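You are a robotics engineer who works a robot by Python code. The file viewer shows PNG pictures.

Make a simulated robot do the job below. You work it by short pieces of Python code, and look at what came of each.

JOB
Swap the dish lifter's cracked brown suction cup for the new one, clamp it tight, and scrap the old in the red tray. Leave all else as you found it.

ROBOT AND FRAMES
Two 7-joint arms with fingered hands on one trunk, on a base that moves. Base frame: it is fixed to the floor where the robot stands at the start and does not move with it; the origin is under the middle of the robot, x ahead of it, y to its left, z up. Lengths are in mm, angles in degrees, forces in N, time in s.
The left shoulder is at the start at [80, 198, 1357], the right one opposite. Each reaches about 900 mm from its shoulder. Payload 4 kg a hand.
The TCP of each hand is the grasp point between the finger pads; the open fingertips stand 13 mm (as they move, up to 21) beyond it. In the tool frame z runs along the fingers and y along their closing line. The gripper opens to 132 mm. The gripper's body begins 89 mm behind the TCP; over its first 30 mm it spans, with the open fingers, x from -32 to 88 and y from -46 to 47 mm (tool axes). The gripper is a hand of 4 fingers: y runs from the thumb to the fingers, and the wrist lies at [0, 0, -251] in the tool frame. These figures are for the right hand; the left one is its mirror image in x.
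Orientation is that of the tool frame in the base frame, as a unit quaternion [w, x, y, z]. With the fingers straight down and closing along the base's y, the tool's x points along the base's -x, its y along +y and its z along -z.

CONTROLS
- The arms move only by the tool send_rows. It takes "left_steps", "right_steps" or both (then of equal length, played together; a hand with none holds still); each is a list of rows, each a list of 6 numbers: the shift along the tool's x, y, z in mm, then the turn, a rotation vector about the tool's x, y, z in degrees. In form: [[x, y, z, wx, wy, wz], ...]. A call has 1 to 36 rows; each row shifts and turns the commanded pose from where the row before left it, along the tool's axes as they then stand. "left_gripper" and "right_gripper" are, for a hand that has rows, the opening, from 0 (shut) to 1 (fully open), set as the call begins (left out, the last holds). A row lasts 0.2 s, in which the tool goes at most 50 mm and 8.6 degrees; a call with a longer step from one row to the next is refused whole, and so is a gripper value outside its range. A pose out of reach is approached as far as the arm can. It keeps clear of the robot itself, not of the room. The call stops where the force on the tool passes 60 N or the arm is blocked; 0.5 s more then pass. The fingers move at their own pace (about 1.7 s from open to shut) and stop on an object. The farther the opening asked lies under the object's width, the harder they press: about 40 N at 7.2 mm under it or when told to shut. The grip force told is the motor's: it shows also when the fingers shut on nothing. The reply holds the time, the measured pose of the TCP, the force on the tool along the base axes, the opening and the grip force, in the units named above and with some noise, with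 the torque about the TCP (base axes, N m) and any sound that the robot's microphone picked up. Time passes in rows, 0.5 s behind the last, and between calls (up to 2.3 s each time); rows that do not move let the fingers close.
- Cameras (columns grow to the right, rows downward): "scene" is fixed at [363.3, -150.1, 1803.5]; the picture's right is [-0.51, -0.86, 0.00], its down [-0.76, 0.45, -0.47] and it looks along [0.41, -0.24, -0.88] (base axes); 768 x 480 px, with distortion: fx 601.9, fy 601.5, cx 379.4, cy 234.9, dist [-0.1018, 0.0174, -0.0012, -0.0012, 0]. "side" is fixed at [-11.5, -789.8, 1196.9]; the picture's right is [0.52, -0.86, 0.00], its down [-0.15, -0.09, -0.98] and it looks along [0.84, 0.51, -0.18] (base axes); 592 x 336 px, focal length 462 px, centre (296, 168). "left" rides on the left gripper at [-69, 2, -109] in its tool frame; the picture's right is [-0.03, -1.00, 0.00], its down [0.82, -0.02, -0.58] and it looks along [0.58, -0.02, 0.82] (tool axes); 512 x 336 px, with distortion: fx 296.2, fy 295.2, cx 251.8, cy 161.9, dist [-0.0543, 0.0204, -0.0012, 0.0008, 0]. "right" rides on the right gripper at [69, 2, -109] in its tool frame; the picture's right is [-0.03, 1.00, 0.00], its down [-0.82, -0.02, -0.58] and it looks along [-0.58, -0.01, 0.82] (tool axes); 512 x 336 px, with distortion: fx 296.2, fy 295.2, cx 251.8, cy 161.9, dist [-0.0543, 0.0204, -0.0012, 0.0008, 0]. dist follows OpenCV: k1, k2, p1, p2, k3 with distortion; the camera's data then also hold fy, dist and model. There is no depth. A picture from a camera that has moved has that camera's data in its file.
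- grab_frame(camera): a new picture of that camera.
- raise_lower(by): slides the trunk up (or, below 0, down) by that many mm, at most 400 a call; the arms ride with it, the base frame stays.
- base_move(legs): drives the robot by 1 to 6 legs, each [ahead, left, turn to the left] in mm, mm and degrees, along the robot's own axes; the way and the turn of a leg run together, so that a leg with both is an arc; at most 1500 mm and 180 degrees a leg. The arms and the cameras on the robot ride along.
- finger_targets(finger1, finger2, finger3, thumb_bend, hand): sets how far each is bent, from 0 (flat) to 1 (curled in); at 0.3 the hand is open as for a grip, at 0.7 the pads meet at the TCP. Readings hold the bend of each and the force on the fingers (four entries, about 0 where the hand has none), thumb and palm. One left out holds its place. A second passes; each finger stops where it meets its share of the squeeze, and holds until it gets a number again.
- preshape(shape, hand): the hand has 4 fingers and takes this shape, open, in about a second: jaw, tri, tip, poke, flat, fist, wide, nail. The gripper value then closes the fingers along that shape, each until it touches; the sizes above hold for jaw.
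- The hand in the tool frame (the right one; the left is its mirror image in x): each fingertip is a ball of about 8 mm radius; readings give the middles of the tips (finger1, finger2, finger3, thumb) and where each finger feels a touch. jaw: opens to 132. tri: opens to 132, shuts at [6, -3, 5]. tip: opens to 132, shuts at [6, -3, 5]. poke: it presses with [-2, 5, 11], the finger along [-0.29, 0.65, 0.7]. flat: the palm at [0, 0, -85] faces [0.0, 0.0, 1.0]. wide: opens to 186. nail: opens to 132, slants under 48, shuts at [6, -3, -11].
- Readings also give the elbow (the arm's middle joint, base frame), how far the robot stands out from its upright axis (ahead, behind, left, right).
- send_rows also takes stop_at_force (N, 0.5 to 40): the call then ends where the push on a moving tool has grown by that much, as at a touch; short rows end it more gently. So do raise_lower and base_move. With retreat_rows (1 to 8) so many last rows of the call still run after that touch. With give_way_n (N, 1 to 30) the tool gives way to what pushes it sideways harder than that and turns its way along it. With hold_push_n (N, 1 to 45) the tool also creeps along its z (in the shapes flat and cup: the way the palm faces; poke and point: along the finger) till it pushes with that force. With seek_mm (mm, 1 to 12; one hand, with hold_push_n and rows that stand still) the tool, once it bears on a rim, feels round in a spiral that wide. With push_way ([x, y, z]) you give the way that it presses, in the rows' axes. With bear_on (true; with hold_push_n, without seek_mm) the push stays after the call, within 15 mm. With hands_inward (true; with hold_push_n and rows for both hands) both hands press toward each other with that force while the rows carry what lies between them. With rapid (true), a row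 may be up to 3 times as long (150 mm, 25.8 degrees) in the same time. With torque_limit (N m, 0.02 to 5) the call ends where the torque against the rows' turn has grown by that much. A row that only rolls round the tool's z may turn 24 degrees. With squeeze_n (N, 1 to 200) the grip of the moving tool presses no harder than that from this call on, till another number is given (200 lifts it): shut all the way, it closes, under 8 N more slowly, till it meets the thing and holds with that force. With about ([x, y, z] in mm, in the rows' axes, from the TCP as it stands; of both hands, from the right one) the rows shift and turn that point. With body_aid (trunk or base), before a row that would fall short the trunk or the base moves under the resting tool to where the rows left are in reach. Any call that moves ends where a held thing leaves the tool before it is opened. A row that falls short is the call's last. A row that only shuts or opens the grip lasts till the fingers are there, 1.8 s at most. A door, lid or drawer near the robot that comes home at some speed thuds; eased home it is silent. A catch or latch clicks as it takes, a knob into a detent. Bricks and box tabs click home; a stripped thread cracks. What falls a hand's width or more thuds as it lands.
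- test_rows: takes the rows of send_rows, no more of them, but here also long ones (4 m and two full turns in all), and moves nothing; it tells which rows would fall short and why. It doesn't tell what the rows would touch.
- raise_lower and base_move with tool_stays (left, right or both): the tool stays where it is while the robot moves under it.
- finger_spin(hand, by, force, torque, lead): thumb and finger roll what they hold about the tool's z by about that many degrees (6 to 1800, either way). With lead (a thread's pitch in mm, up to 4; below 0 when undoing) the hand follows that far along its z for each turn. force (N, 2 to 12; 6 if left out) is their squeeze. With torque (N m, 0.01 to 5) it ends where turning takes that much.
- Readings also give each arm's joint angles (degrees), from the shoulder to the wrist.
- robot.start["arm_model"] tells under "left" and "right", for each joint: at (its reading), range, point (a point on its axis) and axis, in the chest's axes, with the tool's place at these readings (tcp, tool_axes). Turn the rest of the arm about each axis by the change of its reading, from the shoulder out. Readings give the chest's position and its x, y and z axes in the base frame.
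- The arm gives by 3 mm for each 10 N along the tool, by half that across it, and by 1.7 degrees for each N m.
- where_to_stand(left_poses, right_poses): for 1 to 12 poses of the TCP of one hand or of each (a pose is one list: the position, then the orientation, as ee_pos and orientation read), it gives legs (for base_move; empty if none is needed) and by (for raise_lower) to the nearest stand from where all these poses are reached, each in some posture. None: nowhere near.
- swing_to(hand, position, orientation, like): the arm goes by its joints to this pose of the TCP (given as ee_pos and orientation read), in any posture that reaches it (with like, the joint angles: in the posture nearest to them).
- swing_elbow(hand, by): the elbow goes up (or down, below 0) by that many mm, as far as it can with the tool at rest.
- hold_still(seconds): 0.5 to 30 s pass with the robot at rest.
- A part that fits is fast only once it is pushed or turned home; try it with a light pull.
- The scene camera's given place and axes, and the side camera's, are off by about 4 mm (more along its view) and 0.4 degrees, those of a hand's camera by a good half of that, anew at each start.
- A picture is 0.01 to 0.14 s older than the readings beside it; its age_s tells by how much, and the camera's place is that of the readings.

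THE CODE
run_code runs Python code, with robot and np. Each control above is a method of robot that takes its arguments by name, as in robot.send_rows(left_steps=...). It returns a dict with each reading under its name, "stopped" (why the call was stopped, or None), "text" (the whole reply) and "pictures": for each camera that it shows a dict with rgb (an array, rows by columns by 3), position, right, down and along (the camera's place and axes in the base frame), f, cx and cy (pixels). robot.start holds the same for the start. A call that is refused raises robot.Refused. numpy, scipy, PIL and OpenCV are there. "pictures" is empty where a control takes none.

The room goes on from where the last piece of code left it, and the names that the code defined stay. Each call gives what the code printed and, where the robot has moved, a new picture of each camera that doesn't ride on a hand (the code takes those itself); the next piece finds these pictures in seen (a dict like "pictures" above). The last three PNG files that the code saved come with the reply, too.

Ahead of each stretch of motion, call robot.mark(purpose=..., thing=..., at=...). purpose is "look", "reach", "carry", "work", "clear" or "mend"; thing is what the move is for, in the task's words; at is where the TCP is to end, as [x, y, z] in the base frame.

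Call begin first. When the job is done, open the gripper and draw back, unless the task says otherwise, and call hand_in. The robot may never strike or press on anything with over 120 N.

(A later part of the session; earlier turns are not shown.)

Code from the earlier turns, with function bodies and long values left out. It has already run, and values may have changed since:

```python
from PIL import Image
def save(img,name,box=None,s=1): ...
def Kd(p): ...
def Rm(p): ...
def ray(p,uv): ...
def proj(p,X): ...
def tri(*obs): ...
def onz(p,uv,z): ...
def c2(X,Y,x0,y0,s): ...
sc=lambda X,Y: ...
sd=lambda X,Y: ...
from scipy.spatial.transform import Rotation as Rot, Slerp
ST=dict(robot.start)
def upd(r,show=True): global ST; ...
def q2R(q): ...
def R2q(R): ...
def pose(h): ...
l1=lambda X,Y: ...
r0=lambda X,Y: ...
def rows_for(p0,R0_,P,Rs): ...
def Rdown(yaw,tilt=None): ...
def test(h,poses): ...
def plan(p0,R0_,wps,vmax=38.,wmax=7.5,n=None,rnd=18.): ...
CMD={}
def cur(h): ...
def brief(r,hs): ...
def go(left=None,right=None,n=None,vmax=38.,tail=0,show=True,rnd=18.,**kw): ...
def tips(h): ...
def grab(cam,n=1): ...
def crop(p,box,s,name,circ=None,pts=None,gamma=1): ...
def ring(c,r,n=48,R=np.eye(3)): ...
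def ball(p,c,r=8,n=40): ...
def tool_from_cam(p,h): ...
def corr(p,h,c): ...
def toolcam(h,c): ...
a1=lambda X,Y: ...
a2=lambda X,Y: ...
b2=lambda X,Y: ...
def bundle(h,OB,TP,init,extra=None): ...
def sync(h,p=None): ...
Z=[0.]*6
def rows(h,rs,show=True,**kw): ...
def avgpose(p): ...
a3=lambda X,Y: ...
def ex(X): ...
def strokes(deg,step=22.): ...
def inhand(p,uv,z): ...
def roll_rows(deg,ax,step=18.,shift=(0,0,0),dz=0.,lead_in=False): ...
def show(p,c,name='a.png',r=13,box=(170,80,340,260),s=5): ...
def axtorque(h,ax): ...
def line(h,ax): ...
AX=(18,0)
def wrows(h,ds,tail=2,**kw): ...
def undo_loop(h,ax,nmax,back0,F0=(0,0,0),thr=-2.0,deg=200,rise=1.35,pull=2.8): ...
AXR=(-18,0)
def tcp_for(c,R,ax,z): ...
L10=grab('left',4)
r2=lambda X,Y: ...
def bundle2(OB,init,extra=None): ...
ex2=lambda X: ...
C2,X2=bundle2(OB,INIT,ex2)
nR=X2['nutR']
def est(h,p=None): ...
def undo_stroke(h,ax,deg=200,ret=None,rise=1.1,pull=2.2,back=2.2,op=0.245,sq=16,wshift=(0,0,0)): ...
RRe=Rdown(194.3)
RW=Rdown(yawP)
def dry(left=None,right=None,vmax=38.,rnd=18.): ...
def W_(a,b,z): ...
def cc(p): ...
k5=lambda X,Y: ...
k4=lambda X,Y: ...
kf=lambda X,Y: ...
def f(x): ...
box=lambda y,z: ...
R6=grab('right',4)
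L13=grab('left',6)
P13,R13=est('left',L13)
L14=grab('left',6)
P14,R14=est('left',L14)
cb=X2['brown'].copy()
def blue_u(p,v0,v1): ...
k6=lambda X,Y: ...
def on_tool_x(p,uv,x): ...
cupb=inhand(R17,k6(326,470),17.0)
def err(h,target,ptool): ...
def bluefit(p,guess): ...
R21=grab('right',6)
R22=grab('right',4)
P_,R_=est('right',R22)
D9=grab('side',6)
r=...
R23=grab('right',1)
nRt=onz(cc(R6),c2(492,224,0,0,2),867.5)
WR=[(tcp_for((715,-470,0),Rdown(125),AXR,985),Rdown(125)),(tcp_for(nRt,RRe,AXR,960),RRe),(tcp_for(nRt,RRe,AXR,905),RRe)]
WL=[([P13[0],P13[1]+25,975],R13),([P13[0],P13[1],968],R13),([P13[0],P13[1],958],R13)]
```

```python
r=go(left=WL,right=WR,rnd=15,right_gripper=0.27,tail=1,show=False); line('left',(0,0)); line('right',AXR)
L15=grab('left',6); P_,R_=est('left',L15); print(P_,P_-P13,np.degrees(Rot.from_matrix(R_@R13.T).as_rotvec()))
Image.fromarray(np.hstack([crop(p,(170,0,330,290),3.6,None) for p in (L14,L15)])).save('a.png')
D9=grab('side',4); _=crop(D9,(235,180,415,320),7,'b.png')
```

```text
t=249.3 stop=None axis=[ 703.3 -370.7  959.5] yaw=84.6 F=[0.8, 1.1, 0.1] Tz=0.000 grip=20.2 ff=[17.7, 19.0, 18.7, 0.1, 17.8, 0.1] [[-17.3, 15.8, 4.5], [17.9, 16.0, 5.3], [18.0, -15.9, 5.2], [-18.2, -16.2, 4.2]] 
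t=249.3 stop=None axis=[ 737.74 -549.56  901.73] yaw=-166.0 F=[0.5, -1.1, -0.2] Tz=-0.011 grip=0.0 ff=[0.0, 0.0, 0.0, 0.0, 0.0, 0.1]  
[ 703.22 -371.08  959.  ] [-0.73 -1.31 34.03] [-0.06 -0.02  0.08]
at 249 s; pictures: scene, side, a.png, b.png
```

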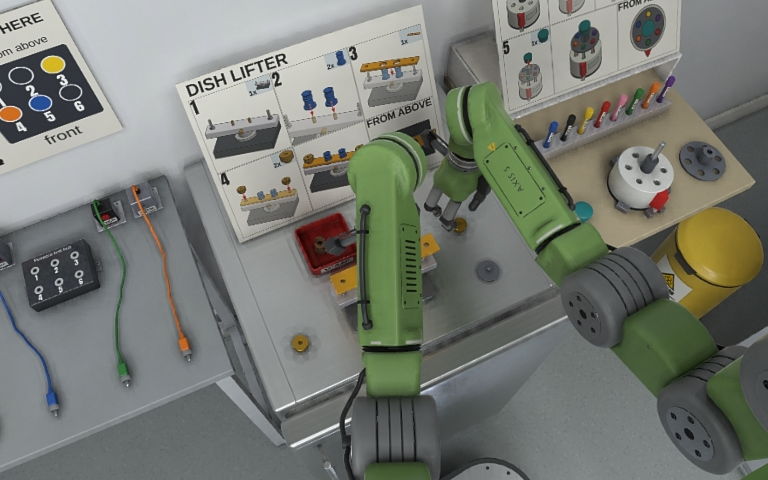

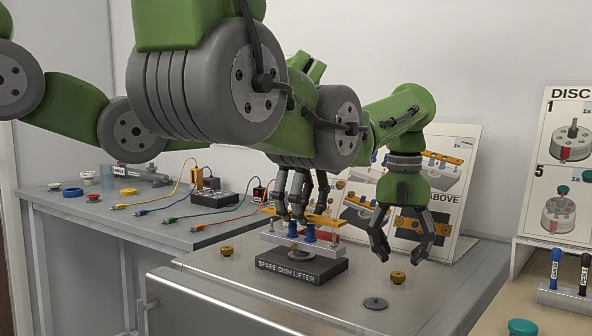

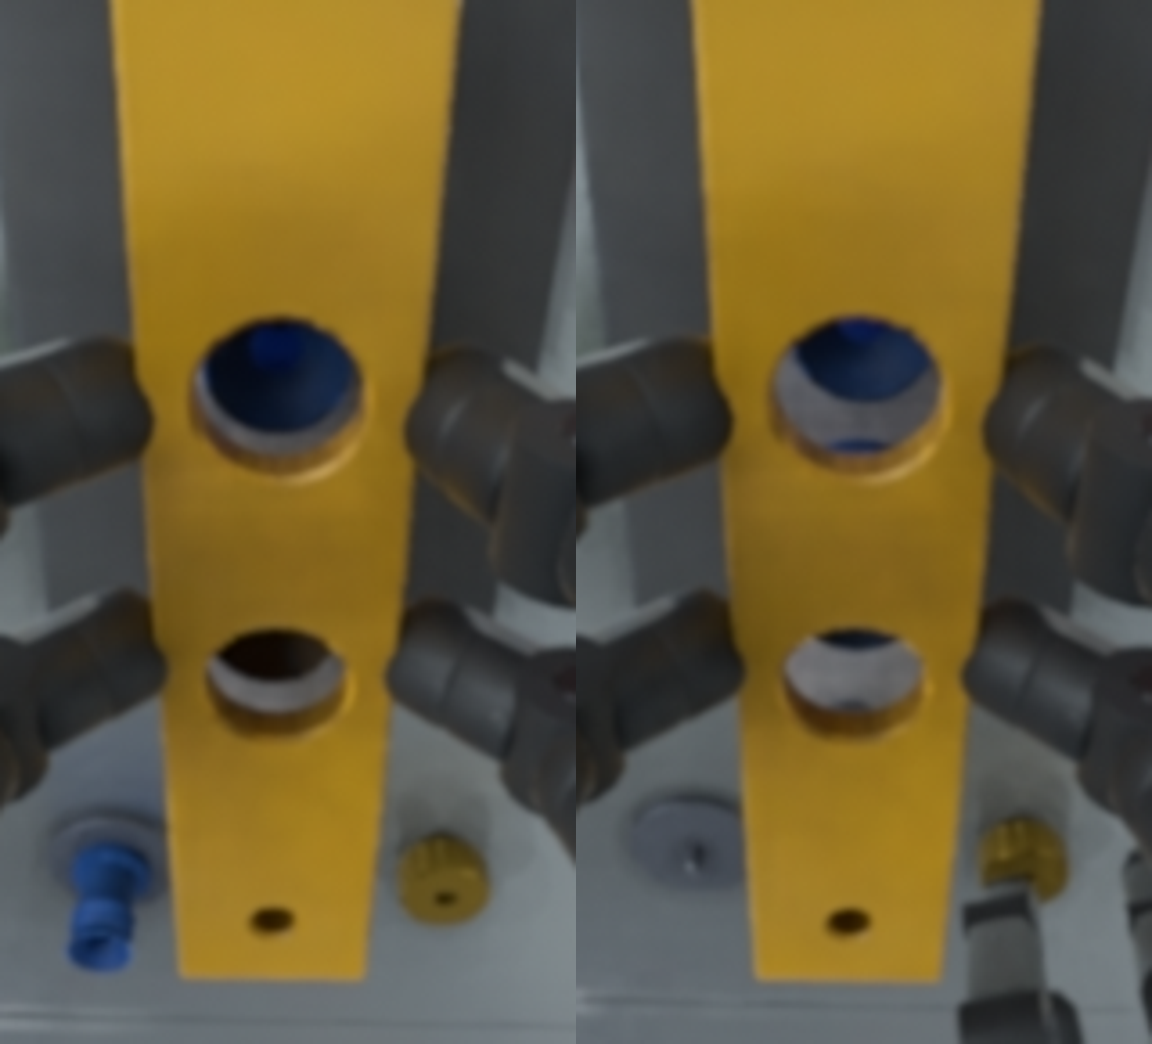

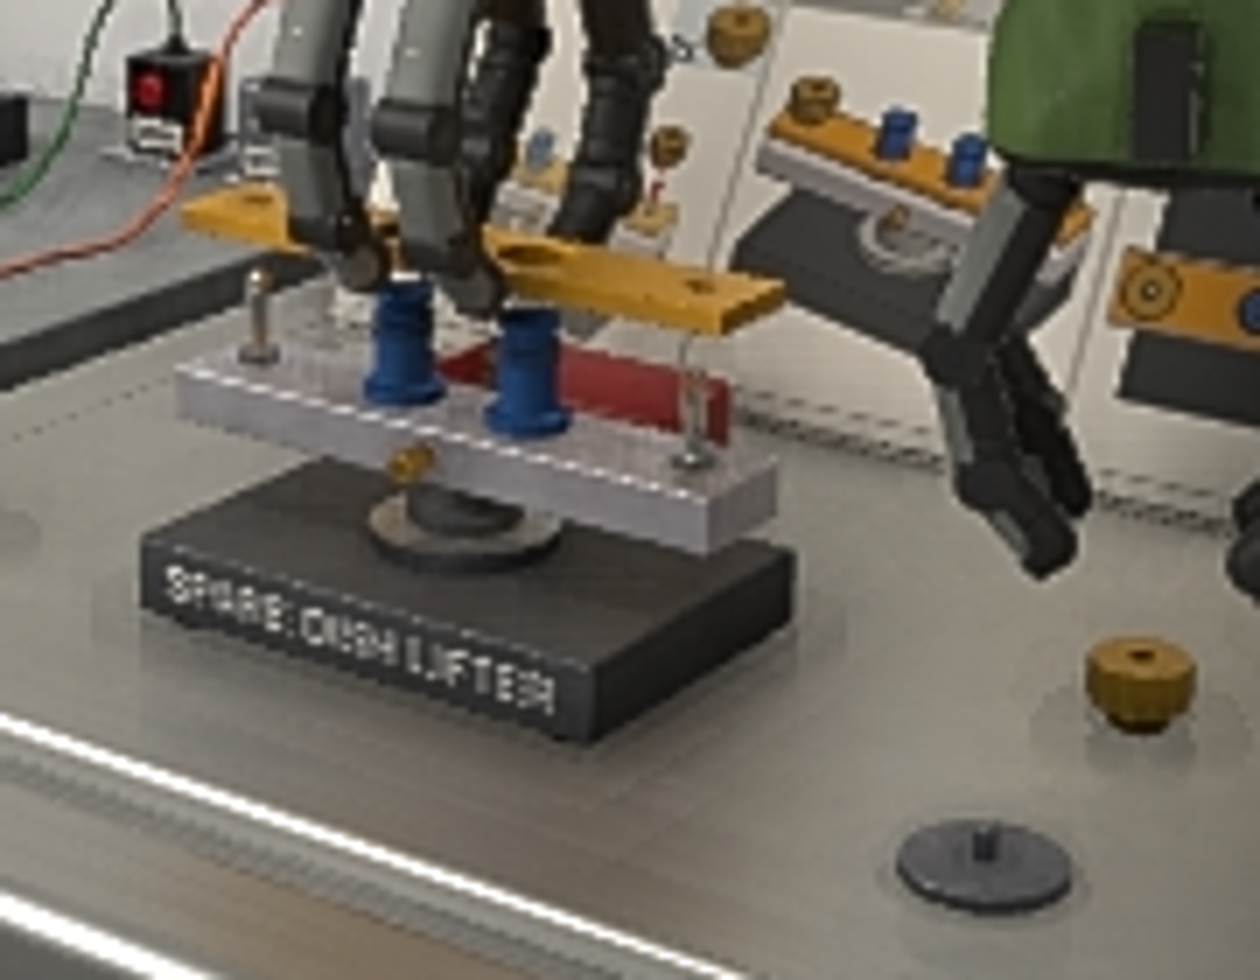

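```python
Pt=np.array([703.95,-369.6,925.0])
r=wrows('left',[(0.25,0.4,-2),(0.15,0.3,-2),(0,0,-2)],tail=0,show=False); line('left',(0,0))
L16=grab('left',4); P_,R_=est('left',L16); print(P_,P_-Pt,np.degrees(Rot.from_matrix(R_@R13.T).as_rotvec()))
Image.fromarray(np.hstack([crop(p,(170,0,330,290),3.6,None) for p in (L14,L16)])).save('a.png')
```

```text
t=250.2 stop=None axis=[ 703.6 -370.   953.3] yaw=84.6 F=[0.1, 0.2, -0.5] Tz=-0.030 grip=19.7 ff=[17.6, 19.0, 18.7, 0.0, 17.8, 0.0] [[-18.2, 16.2, 4.0], [17.8, 15.8, 4.9], [17.7, -15.8, 4.8], [-17.4, -15.9, 5.0]] 
[ 704.09 -369.72  952.93] [ 0.14 -0.12 27.93] [ 0.06  0.02 -0.  ]
at 250 s; pictures: scene, side, a.png
```

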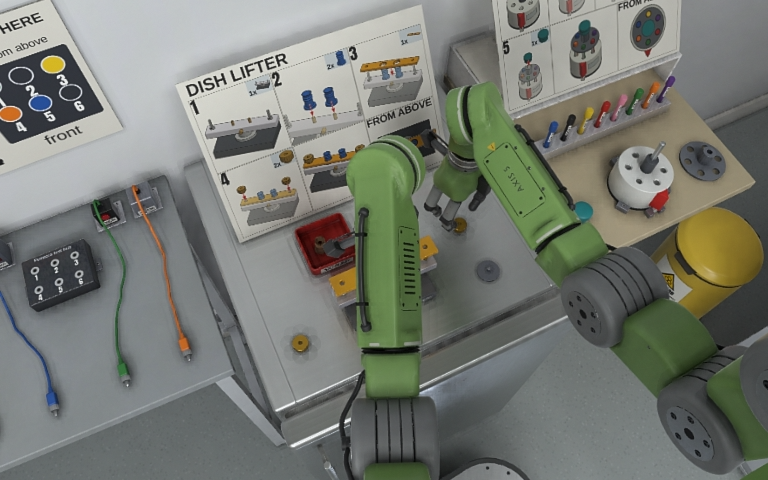

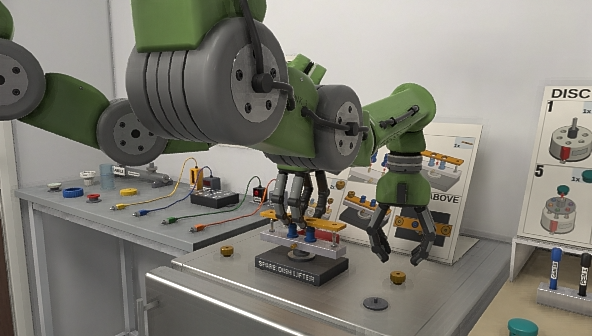

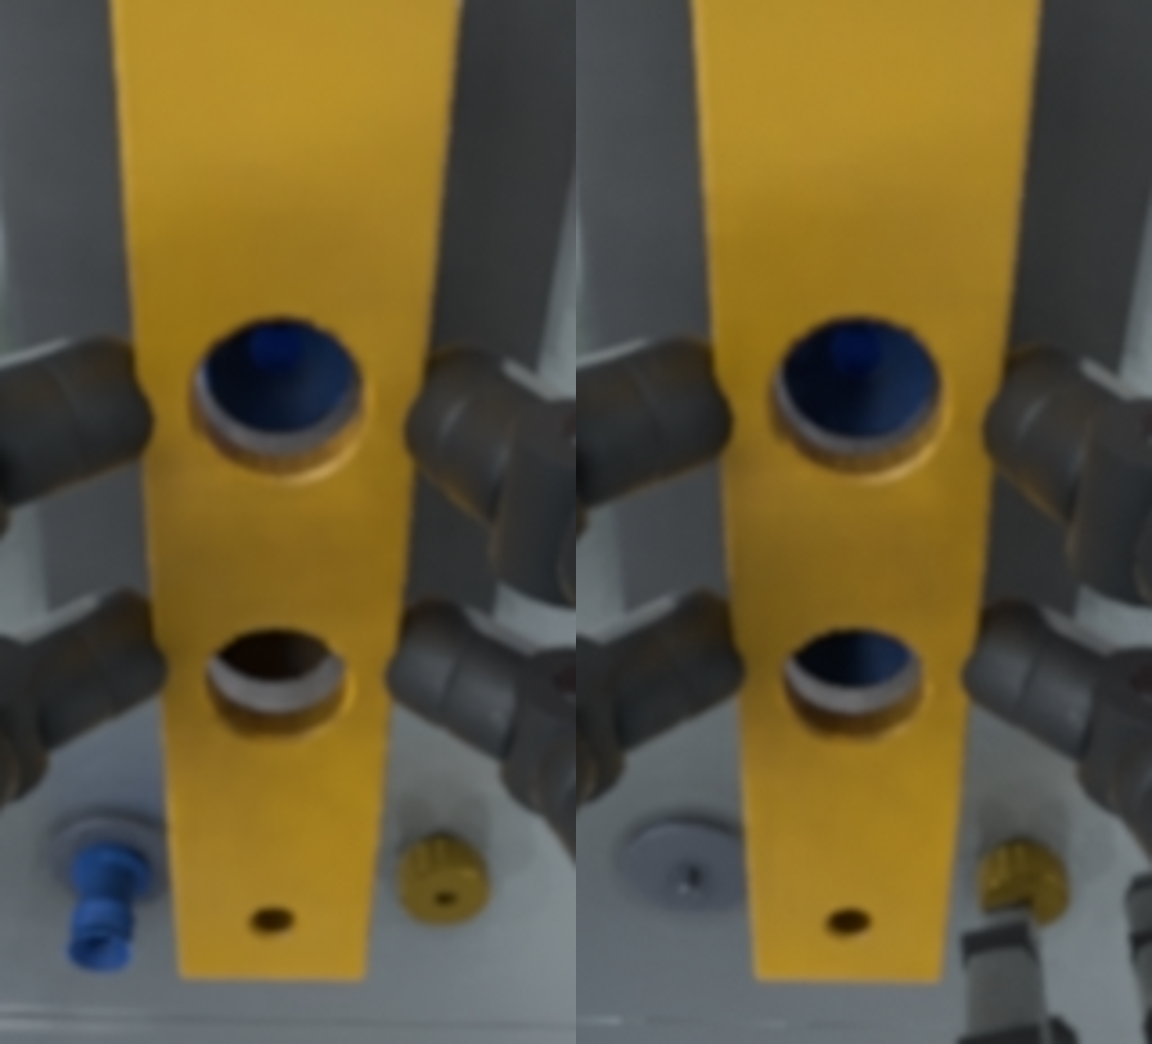

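```python
r=wrows('left',[(-0.1,0,-2)]+[(0,0,-2)]*5+[(0,0,-3)]*7,tail=0,stop_at_force=3,show=False); line('left',(0,0))
L17=grab('left',4); P_,R_=est('left',L17); print(P_,P_-Pt,np.degrees(Rot.from_matrix(R_@R13.T).as_rotvec()))
Image.fromarray(np.hstack([crop(p,(170,0,330,290),3.6,None) for p in (L13,L17)])).save('a.png')
D9=grab('side',4); _=crop(D9,(250,200,360,280),11,'b.png')
```

```text
t=253.5 stop=stopped in row 13 (left hand): the force on the tool changed by as much as was asked; the commanded pose now lies on the row's line, as far along as the tool got axis=[ 702.5 -370.7  923.4] yaw=84.6 F=[0.6, 0.0, 0.2] Tz=-0.020 grip=19.9 ff=[18.3, 18.9, 20.0, 0.1, 18.0, 0.0] [[-17.8, 15.7, 4.1], [17.8, 16.0, 4.6], [17.7, -16.2, 4.4], [-17.2, -16.2, 4.9]] 
[ 702.47 -370.55  923.4 ] [-1.48 -0.95 -1.6 ] [ 0.02  0.06 -0.04]
at 253 s; pictures: scene, side, a.png, b.png
```

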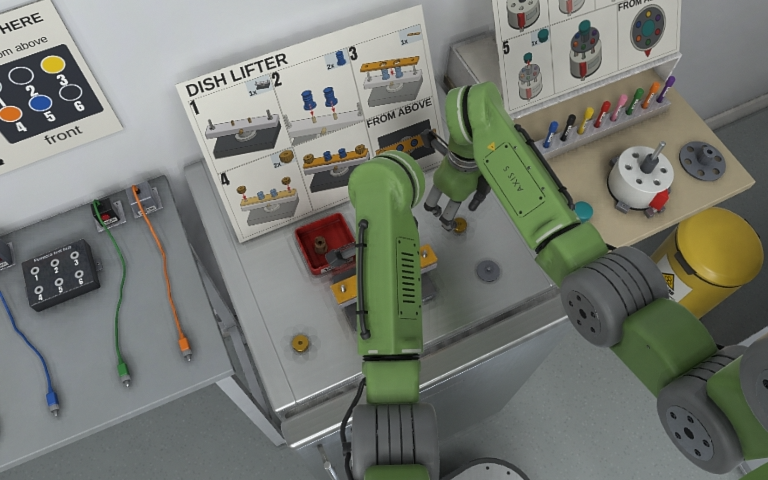

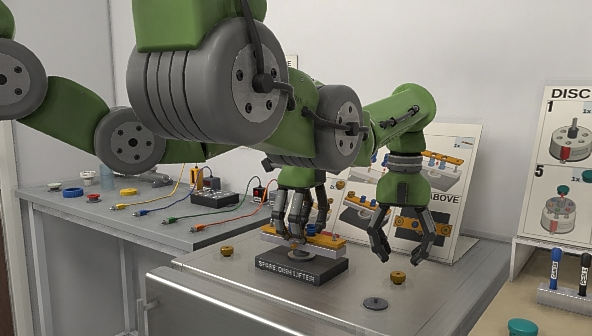

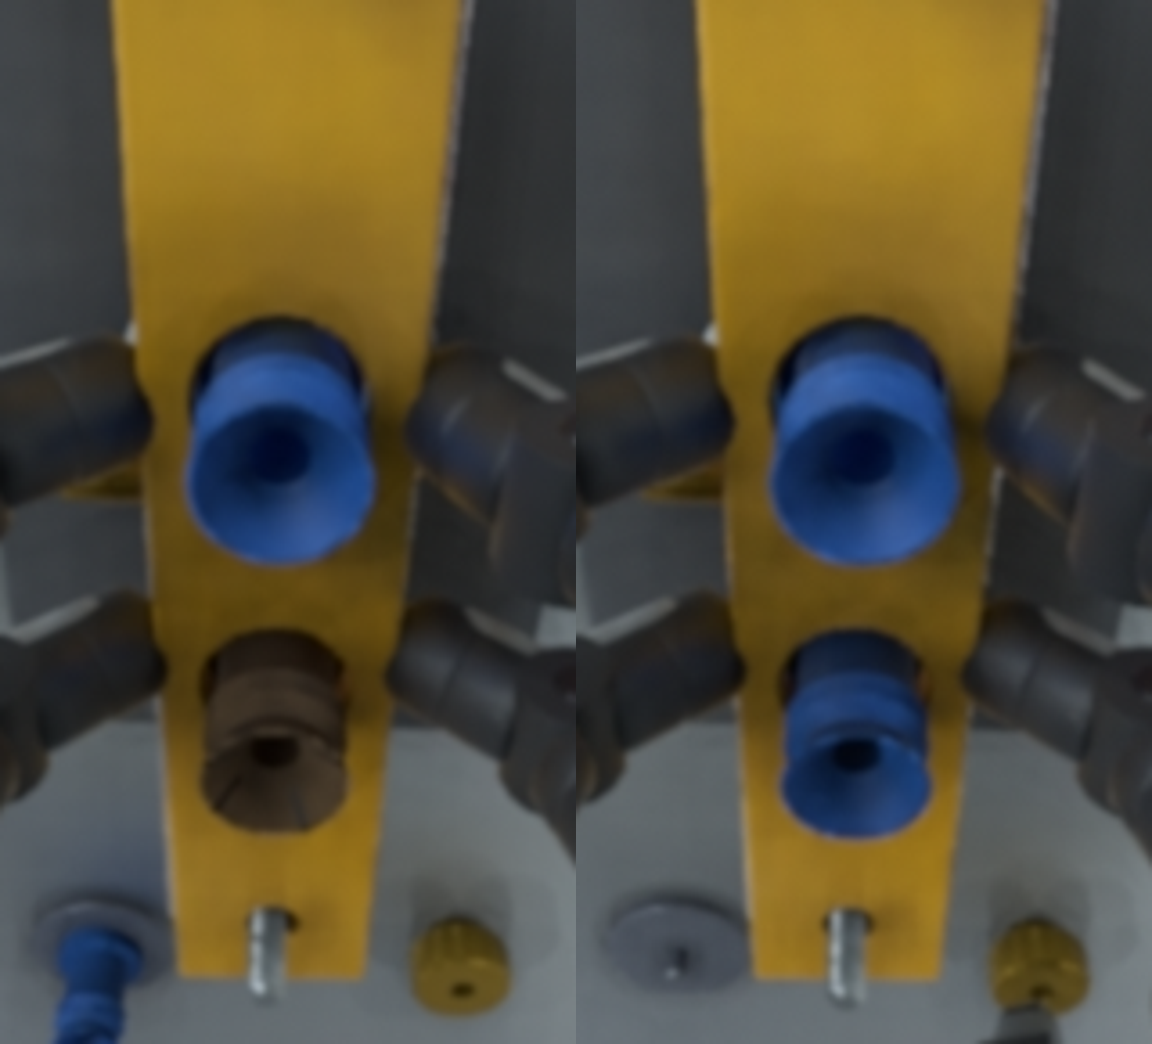

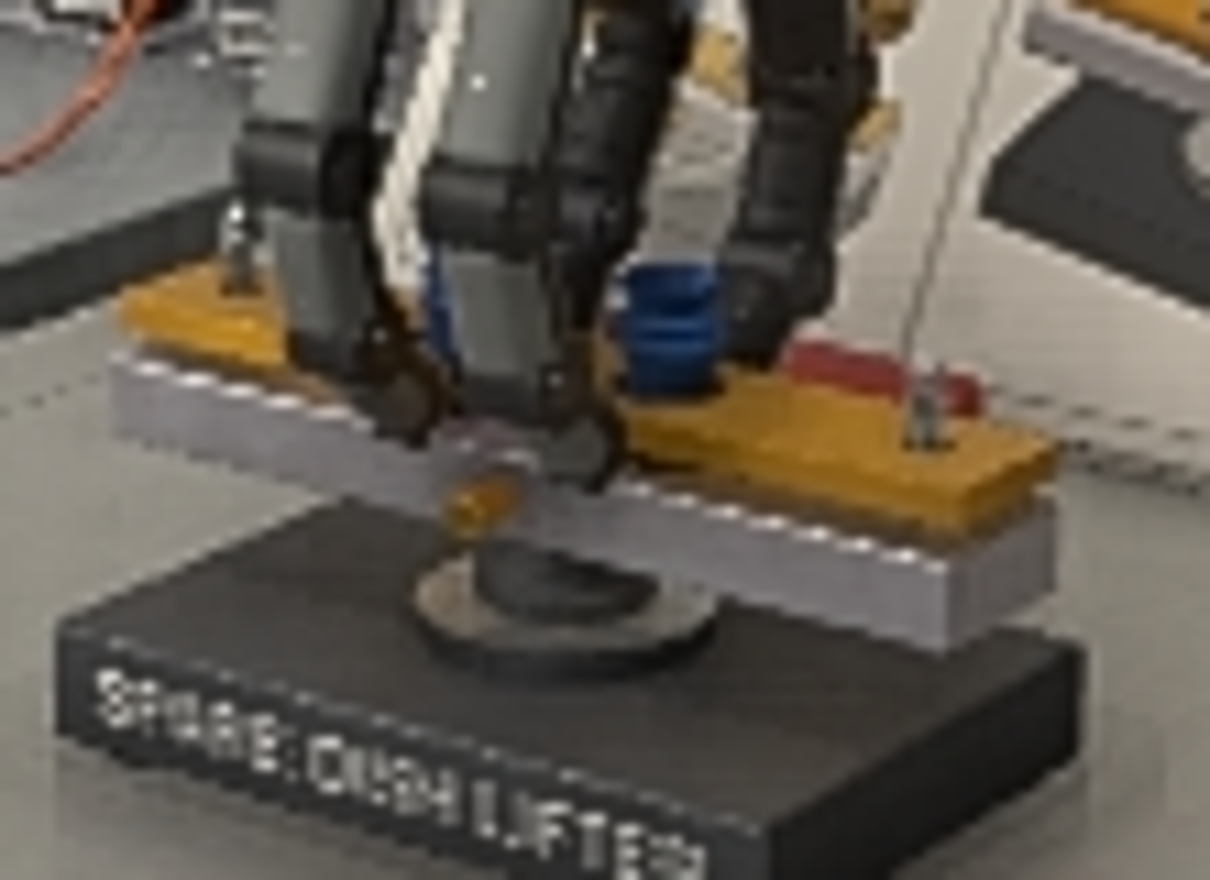

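```python
nLt=onz(cc(L10),c2(398,529,170,20,5),867.5); print(nLt)
robot.mark(purpose='clear',thing='orange clamp plate',at=list(P_+[0,0,50]))
r=rows('left',[[0,0,-0.5,0,0,0],[0,0,-1,0,0,0],[0,0,-6,0,0,0],[0,0,-18,0,0,0]],left_gripper=0.33,show=False)
CMD['left']=(P_+[0,0,25.5],R_)
robot.mark(purpose='reach',thing='the two thumb nuts',at=list(tcp_for(nRt,RRe,AXR,867.5)))
RLe=Rdown(194.3)
WL=[([703,-365,985],R13),(tcp_for((690,-235,0),RLe,AX,975),Rdown(170)),(tcp_for(nLt,RLe,AX,935),RLe),(tcp_for(nLt,RLe,AX,895),RLe)]
WR=[(tcp_for(nRt,RRe,AXR,869),RRe)]
if dry(WL,WR,rnd=15):
    r=go(left=WL,right=WR,rnd=15,left_gripper=0.28,show=False); line('left',AX); line('right',AXR)
R24=grab('right',4); L18=grab('left',4)
Image.fromarray(np.hstack([show(R24,nRt,None,s=4),show(L18,nLt,None,s=4)])).save('a.png')
D9=grab('side',4); _=crop(D9,(210,190,430,320),6,'b.png')
```

```text
[ 685.69 -202.53  867.5 ]
19 every row is in reach
left fingertips at the last pose, as now bent (base frame): [[659.0, -239.0, 890.0], [694.0, -230.0, 890.0], [679.0, -173.0, 890.0], [644.0, -182.0, 890.0]]
right fingertips at the last pose, as now bent (base frame): [[778.0, -565.0, 861.0], [743.0, -574.0, 861.0], [731.0, -523.0, 861.0], [766.0, -516.0, 861.0]]
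t=259.7 stop=None axis=[ 684.34 -201.53  895.86] yaw=-165.6 F=[-0.2, 0.5, -0.1] Tz=0.030 grip=0.0 ff=[0.0, 0.1, 0.0, 0.0, 0.0, 0.0]  
t=259.7 stop=None axis=[ 736.65 -548.9   866.73] yaw=-165.9 F=[-0.2, 0.2, 0.0] Tz=0.004 grip=0.0 ff=[0.1, 0.0, 0.1, 0.1, 0.0, 0.0]  
tcp [ 754.19 -544.5   866.6 ] thing in tool [-15.51  -0.69  -0.86]
tcp [ 666.85 -206.51  896.14] thing in tool [19.32  0.67 28.59]
at 260 s; pictures: scene, side, a.png, b.png
```

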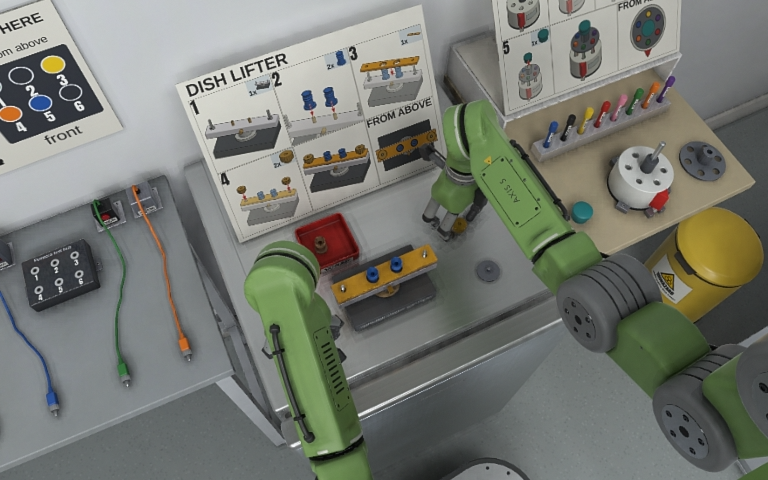

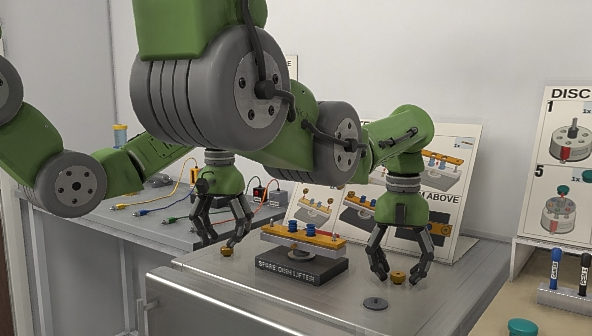

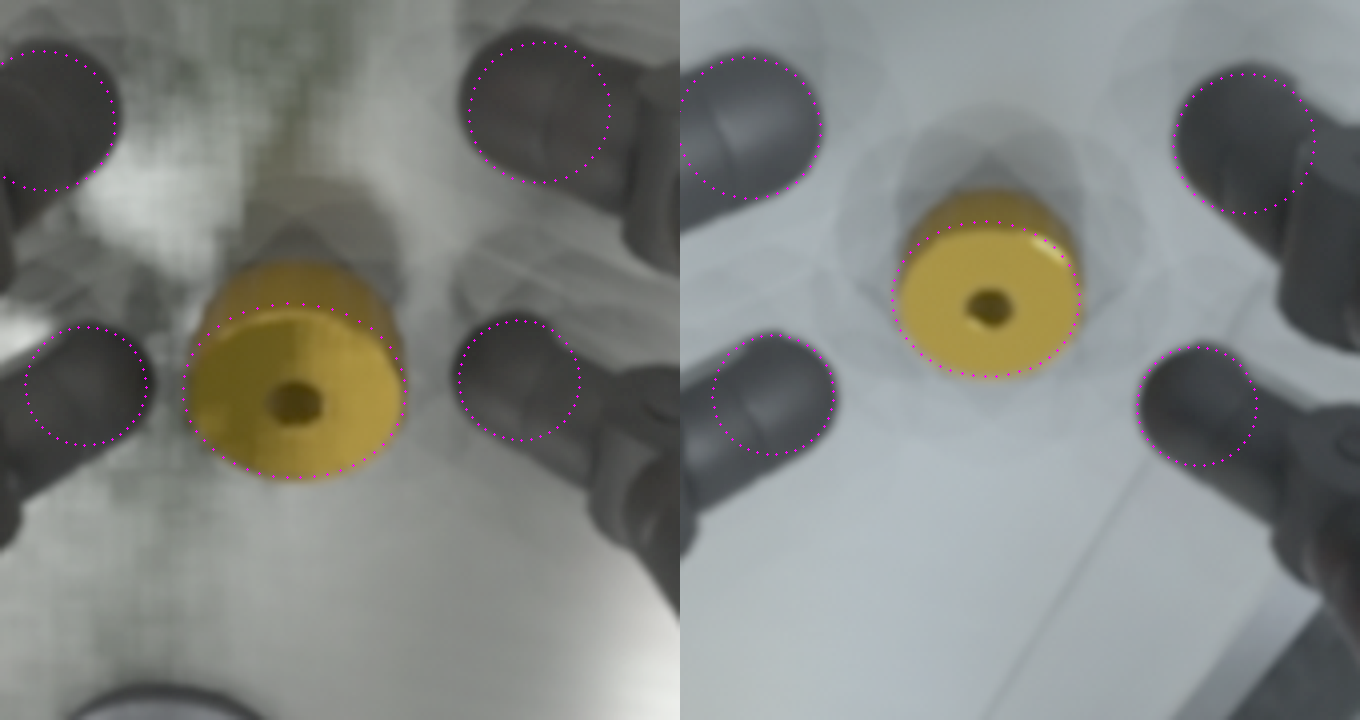

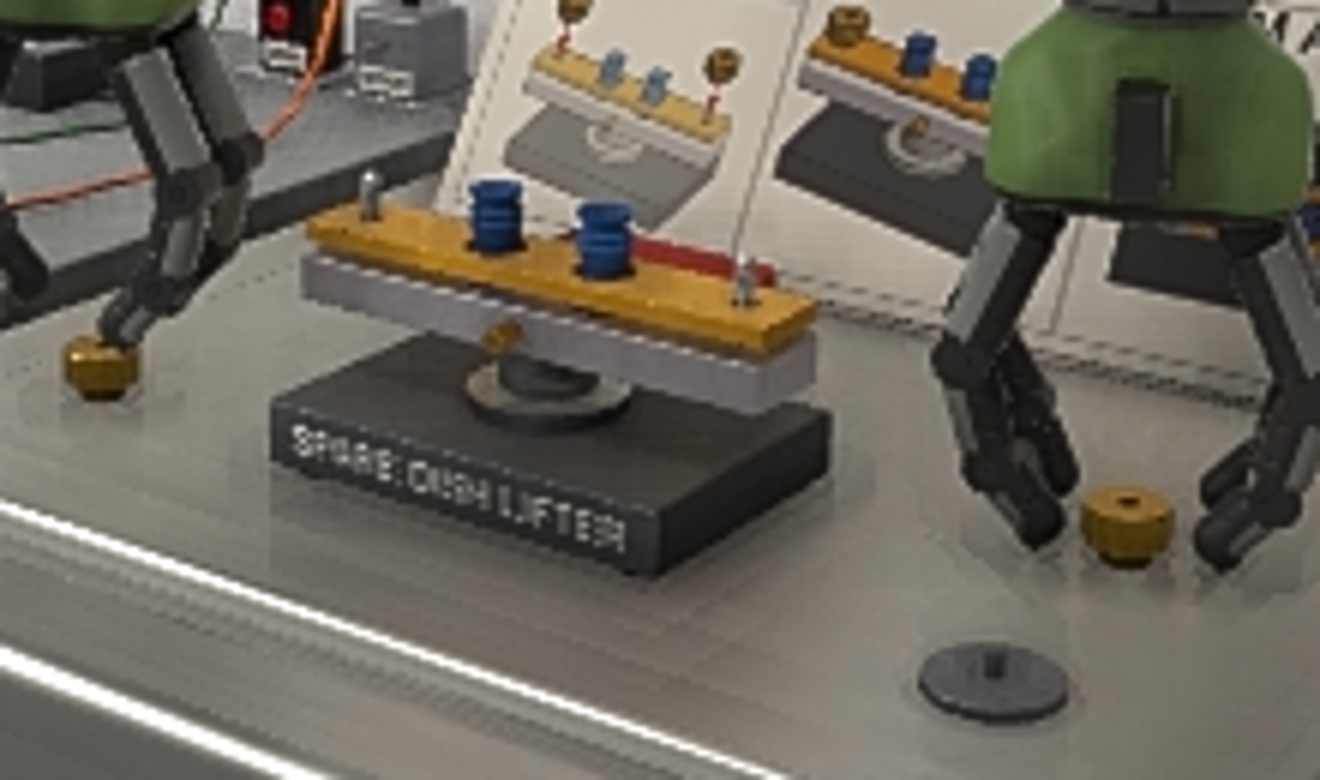

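```python
lr=[[0.4,0.2,5,0,0,0],[0.4,0.1,11,0,0,0],[0,0,9,0,0,0],[0,0,3.3,0,0,0]]
rr=[[0.8,-0.3,-0.3,0,0,0],[0.8,-0.2,-0.3,0,0,0],[0.3,0,0,0,0,0],Z]
r=upd(robot.send_rows(left_steps=lr,right_steps=rr),False); line('left',AX); line('right',AXR)
R25=grab('right',4); L19=grab('left',4)
Image.fromarray(np.hstack([show(R25,nRt,None,s=4),show(L19,nLt,None,s=4)])).save('a.png')
def hole(p,guess,rad=10):
    """centre of the dark bore in a nut's top"""
    u,v=int(round(guess[0])),int(round(guess[1]))
    for it in range(2):
        im=p['rgb'][v-rad:v+rad+1,u-rad:u+rad+1,0].astype(float); yy,xx=np.mgrid[-rad:rad+1,-rad:rad+1]
        bg=np.percentile(im,60); lo=im.min(); m=np.clip((bg-im)/(bg-lo)-0.35,0,0.3)*(xx**2+yy**2<=rad**2)
        c=np.array([u+(m*xx).sum()/m.sum(),v+(m*yy).sum()/m.sum()]); u,v=int(round(c[0])),int(round(c[1]))
    return c
for p,c in ((R25,nRt),(L19,nLt)):
    uv=hole(p,proj(cc(p),c)[0]); P_,R_=est(p['hand'],p); print(p['hand'],uv,inhand(p,uv,P_[2]-867.5))
```

```text
t=260.7 stop=None axis=[ 686.44 -202.73  866.42] yaw=-165.6 F=[-0.3, -0.4, -0.1] Tz=0.006 grip=0.0 ff=[0.1, 0.1, 0.0, 0.1, 0.0, 0.0]  
t=260.7 stop=None axis=[ 738.64 -548.06  867.83] yaw=-166.0 F=[-0.2, 0.2, 0.1] Tz=0.004 grip=0.0 ff=[0.0, 0.0, 0.0, 0.0, 0.0, 0.0]  
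tcp [ 756.55 -543.07  867.81] thing in tool [-18.15   0.14   0.35]
tcp [ 668.83 -207.26  866.42] thing in tool [17.5  -0.42 -1.14]
right [243.89 181.22] [-18.22  -0.41   0.31]
left [246.9  187.68] [17.78 -0.35 -1.08]
at 261 s; pictures: scene, side, a.png
```

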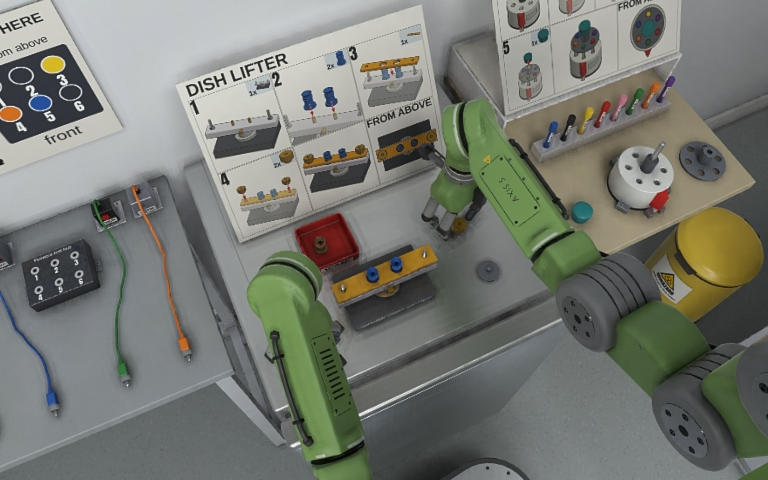

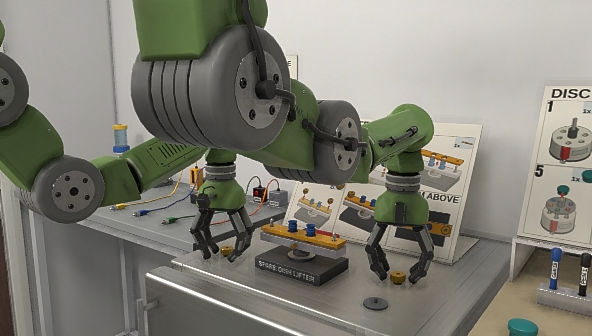

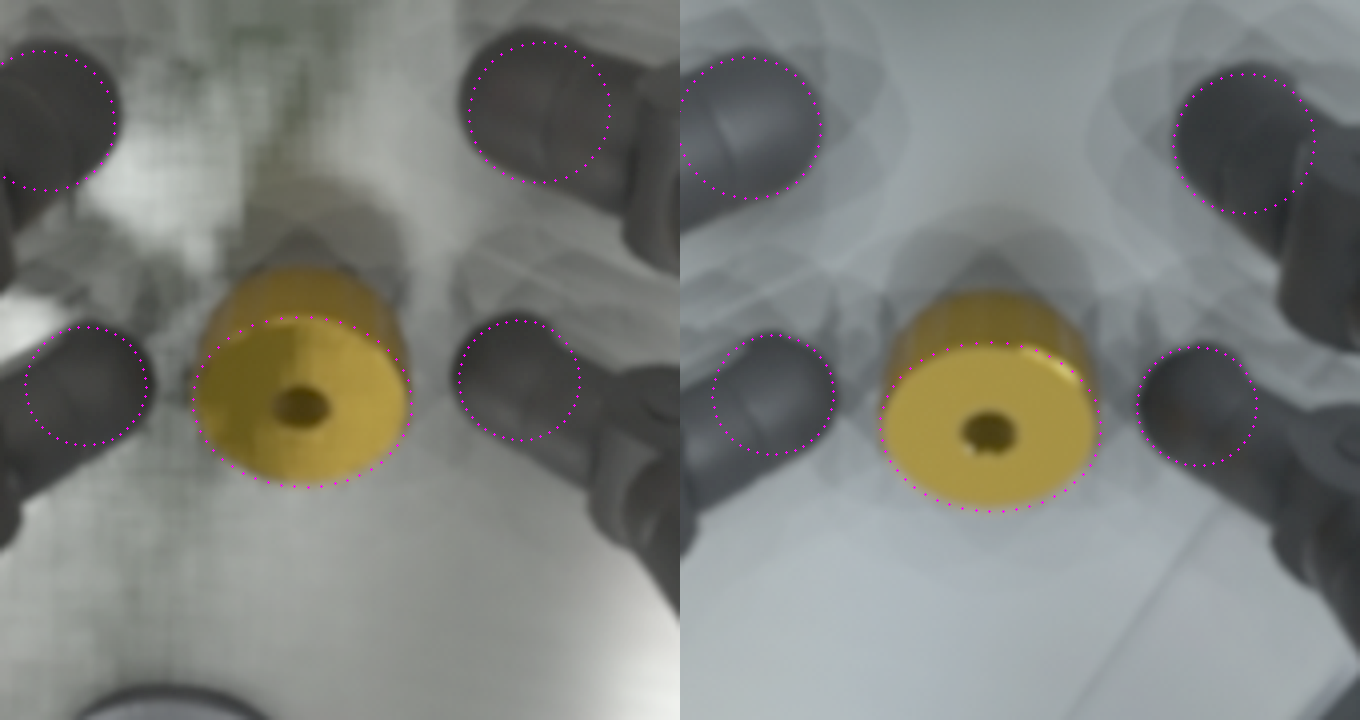

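```python
r=upd(robot.send_rows(left_steps=[Z]*5,right_steps=[Z]*5,left_gripper=0.0,right_gripper=0.0,squeeze_n=16),False); line('left',AX); line('right',AXR)
R26=grab('right',2); L20=grab('left',2)
if min(ST['right_finger forces'][1:3])>8:
    robot.mark(purpose='carry',thing='right thumb nut, onto its stud',at=list(tcp_for(nR,RRe,AXR,946)))
    CMD['right']=est('right',R26)
    WR=[(tcp_for(nRt,RRe,AXR,960),RRe),(tcp_for(nR+[5,-15,0],RRe,AXR,980),RRe),(tcp_for(nR,RRe,AXR,974),RRe),(tcp_for(nR,RRe,AXR,963),RRe)]
    r=go(right=WR,rnd=12,vmax=30,tail=1,show=False); line('right',AXR)
R27=grab('right',8); q=cc(R27); P_,R_=est('right',R27); print(P_,R_.T@(np.r_[nR[:2],922.4]-P_))
uv=hole(R27,(244,183)); print(uv,on_tool_x(R27,uv,-18.2), hole(R26,(244,183)))
_=crop(R27,(190,80,310,240),6,'a.png',[proj(q,ring([nR[0],nR[1],922.4],3.8)),proj(q,ring([nR[0],nR[1],936.3],3))],gamma=0.7)
D9=grab('side',6); _=crop(D9,(295,200,375,265),13,'b.png')
```

```text
t=266.7 stop=None axis=[ 686.45 -202.87  866.76] yaw=-165.8 F=[-0.4, 0.0, -0.5] Tz=-0.012 grip=16.2 ff=[0.0, 13.7, 13.7, 0.0, 0.0, 0.0] [None, [18.7, 12.0, 4.3], [17.6, -11.8, 3.4], None] 
t=266.7 stop=None axis=[ 738.74 -548.06  867.63] yaw=-166.0 F=[0.0, -0.2, 0.5] Tz=-0.023 grip=16.2 ff=[0.0, 13.5, 13.4, 0.0, 0.1, 0.0] [None, [-18.8, 12.6, 3.5], [-18.8, -12.1, 5.1], None] 
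t=269.5 stop=None axis=[ 695.45 -441.83  960.9 ] yaw=-165.7 F=[0.5, 0.4, -0.7] Tz=-0.005 grip=16.3 ff=[0.0, 13.4, 13.4, 0.0, 0.0, 0.0] [None, [-18.6, 12.1, 4.8], [-18.1, -12.5, 4.9], None] 
[ 713.02 -437.42  961.01] [-16.84  -0.3   38.59]
[245.21 182.45] [-18.2    0.23  -0.66] [243.86 182.37]
at 271 s; pictures: scene, side, a.png, b.png
```

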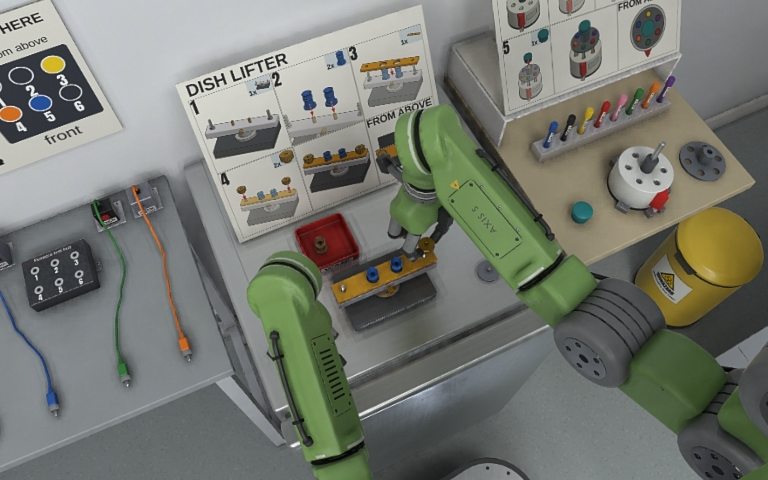

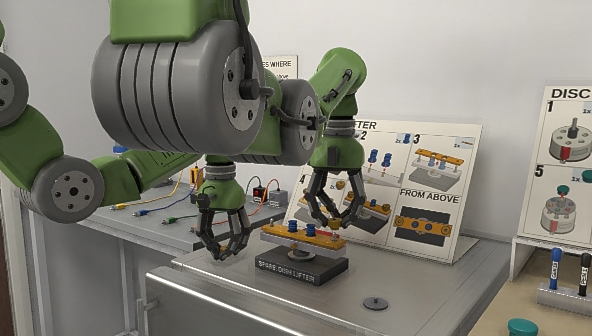

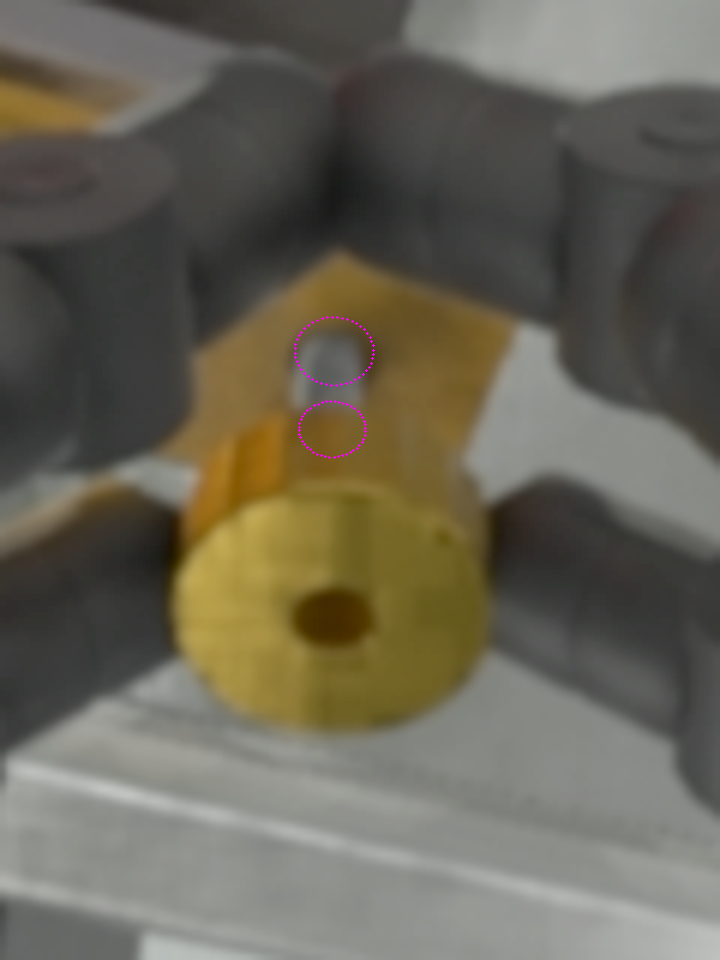

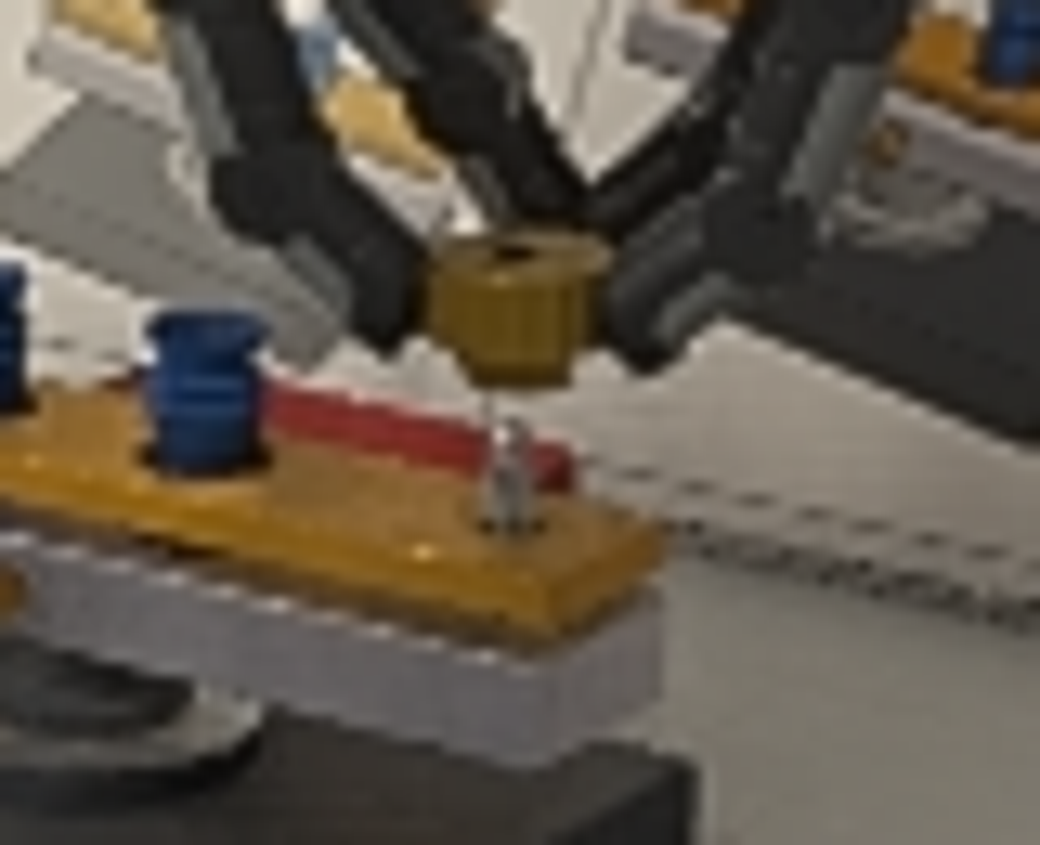

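```python
r=rows('right',[[0.2,-0.45,2,0,0,0],[0.1,-0.35,2,0,0,0],[0,0,1,0,0,0]],show=False); line('right',AXR)
def look_stud(h,c,ax,n=6,name='a.png'):
    p=grab(h,n); q=cc(p); P_,R_=est(h,p); uv=hole(p,(245,184)); nt=on_tool_x(p,uv,ax)
    print('tcp',P_,'stud in tool',R_.T@(np.r_[c[:2],922.4]-P_),'nut top in tool',nt,'nut bottom z',P_[2]-nt[2]-17)
    crop(p,(190,80,310,240),6,name,[proj(q,ring([c[0],c[1],922.4],3.0))],gamma=0.7); return p
R28=look_stud('right',nR,-18.2)
D9=grab('side',6); _=crop(D9,(295,200,375,265),13,'b.png')
```

```text
t=274.1 stop=None axis=[ 696.15 -441.03  956.8 ] yaw=-165.7 F=[0.9, 0.4, -0.3] Tz=0.003 grip=16.3 ff=[0.0, 13.3, 13.4, 0.0, 0.0, 0.1] [None, [-18.7, 12.8, 3.1], [-18.2, -11.6, 5.1], None] 
tcp [ 713.73 -436.15  956.46] stud in tool [-17.82   0.85  34.05] nut top in tool [-18.2    0.29  -0.7 ] nut bottom z 940.1588999362883
at 275 s; pictures: scene, side, a.png, b.png
```

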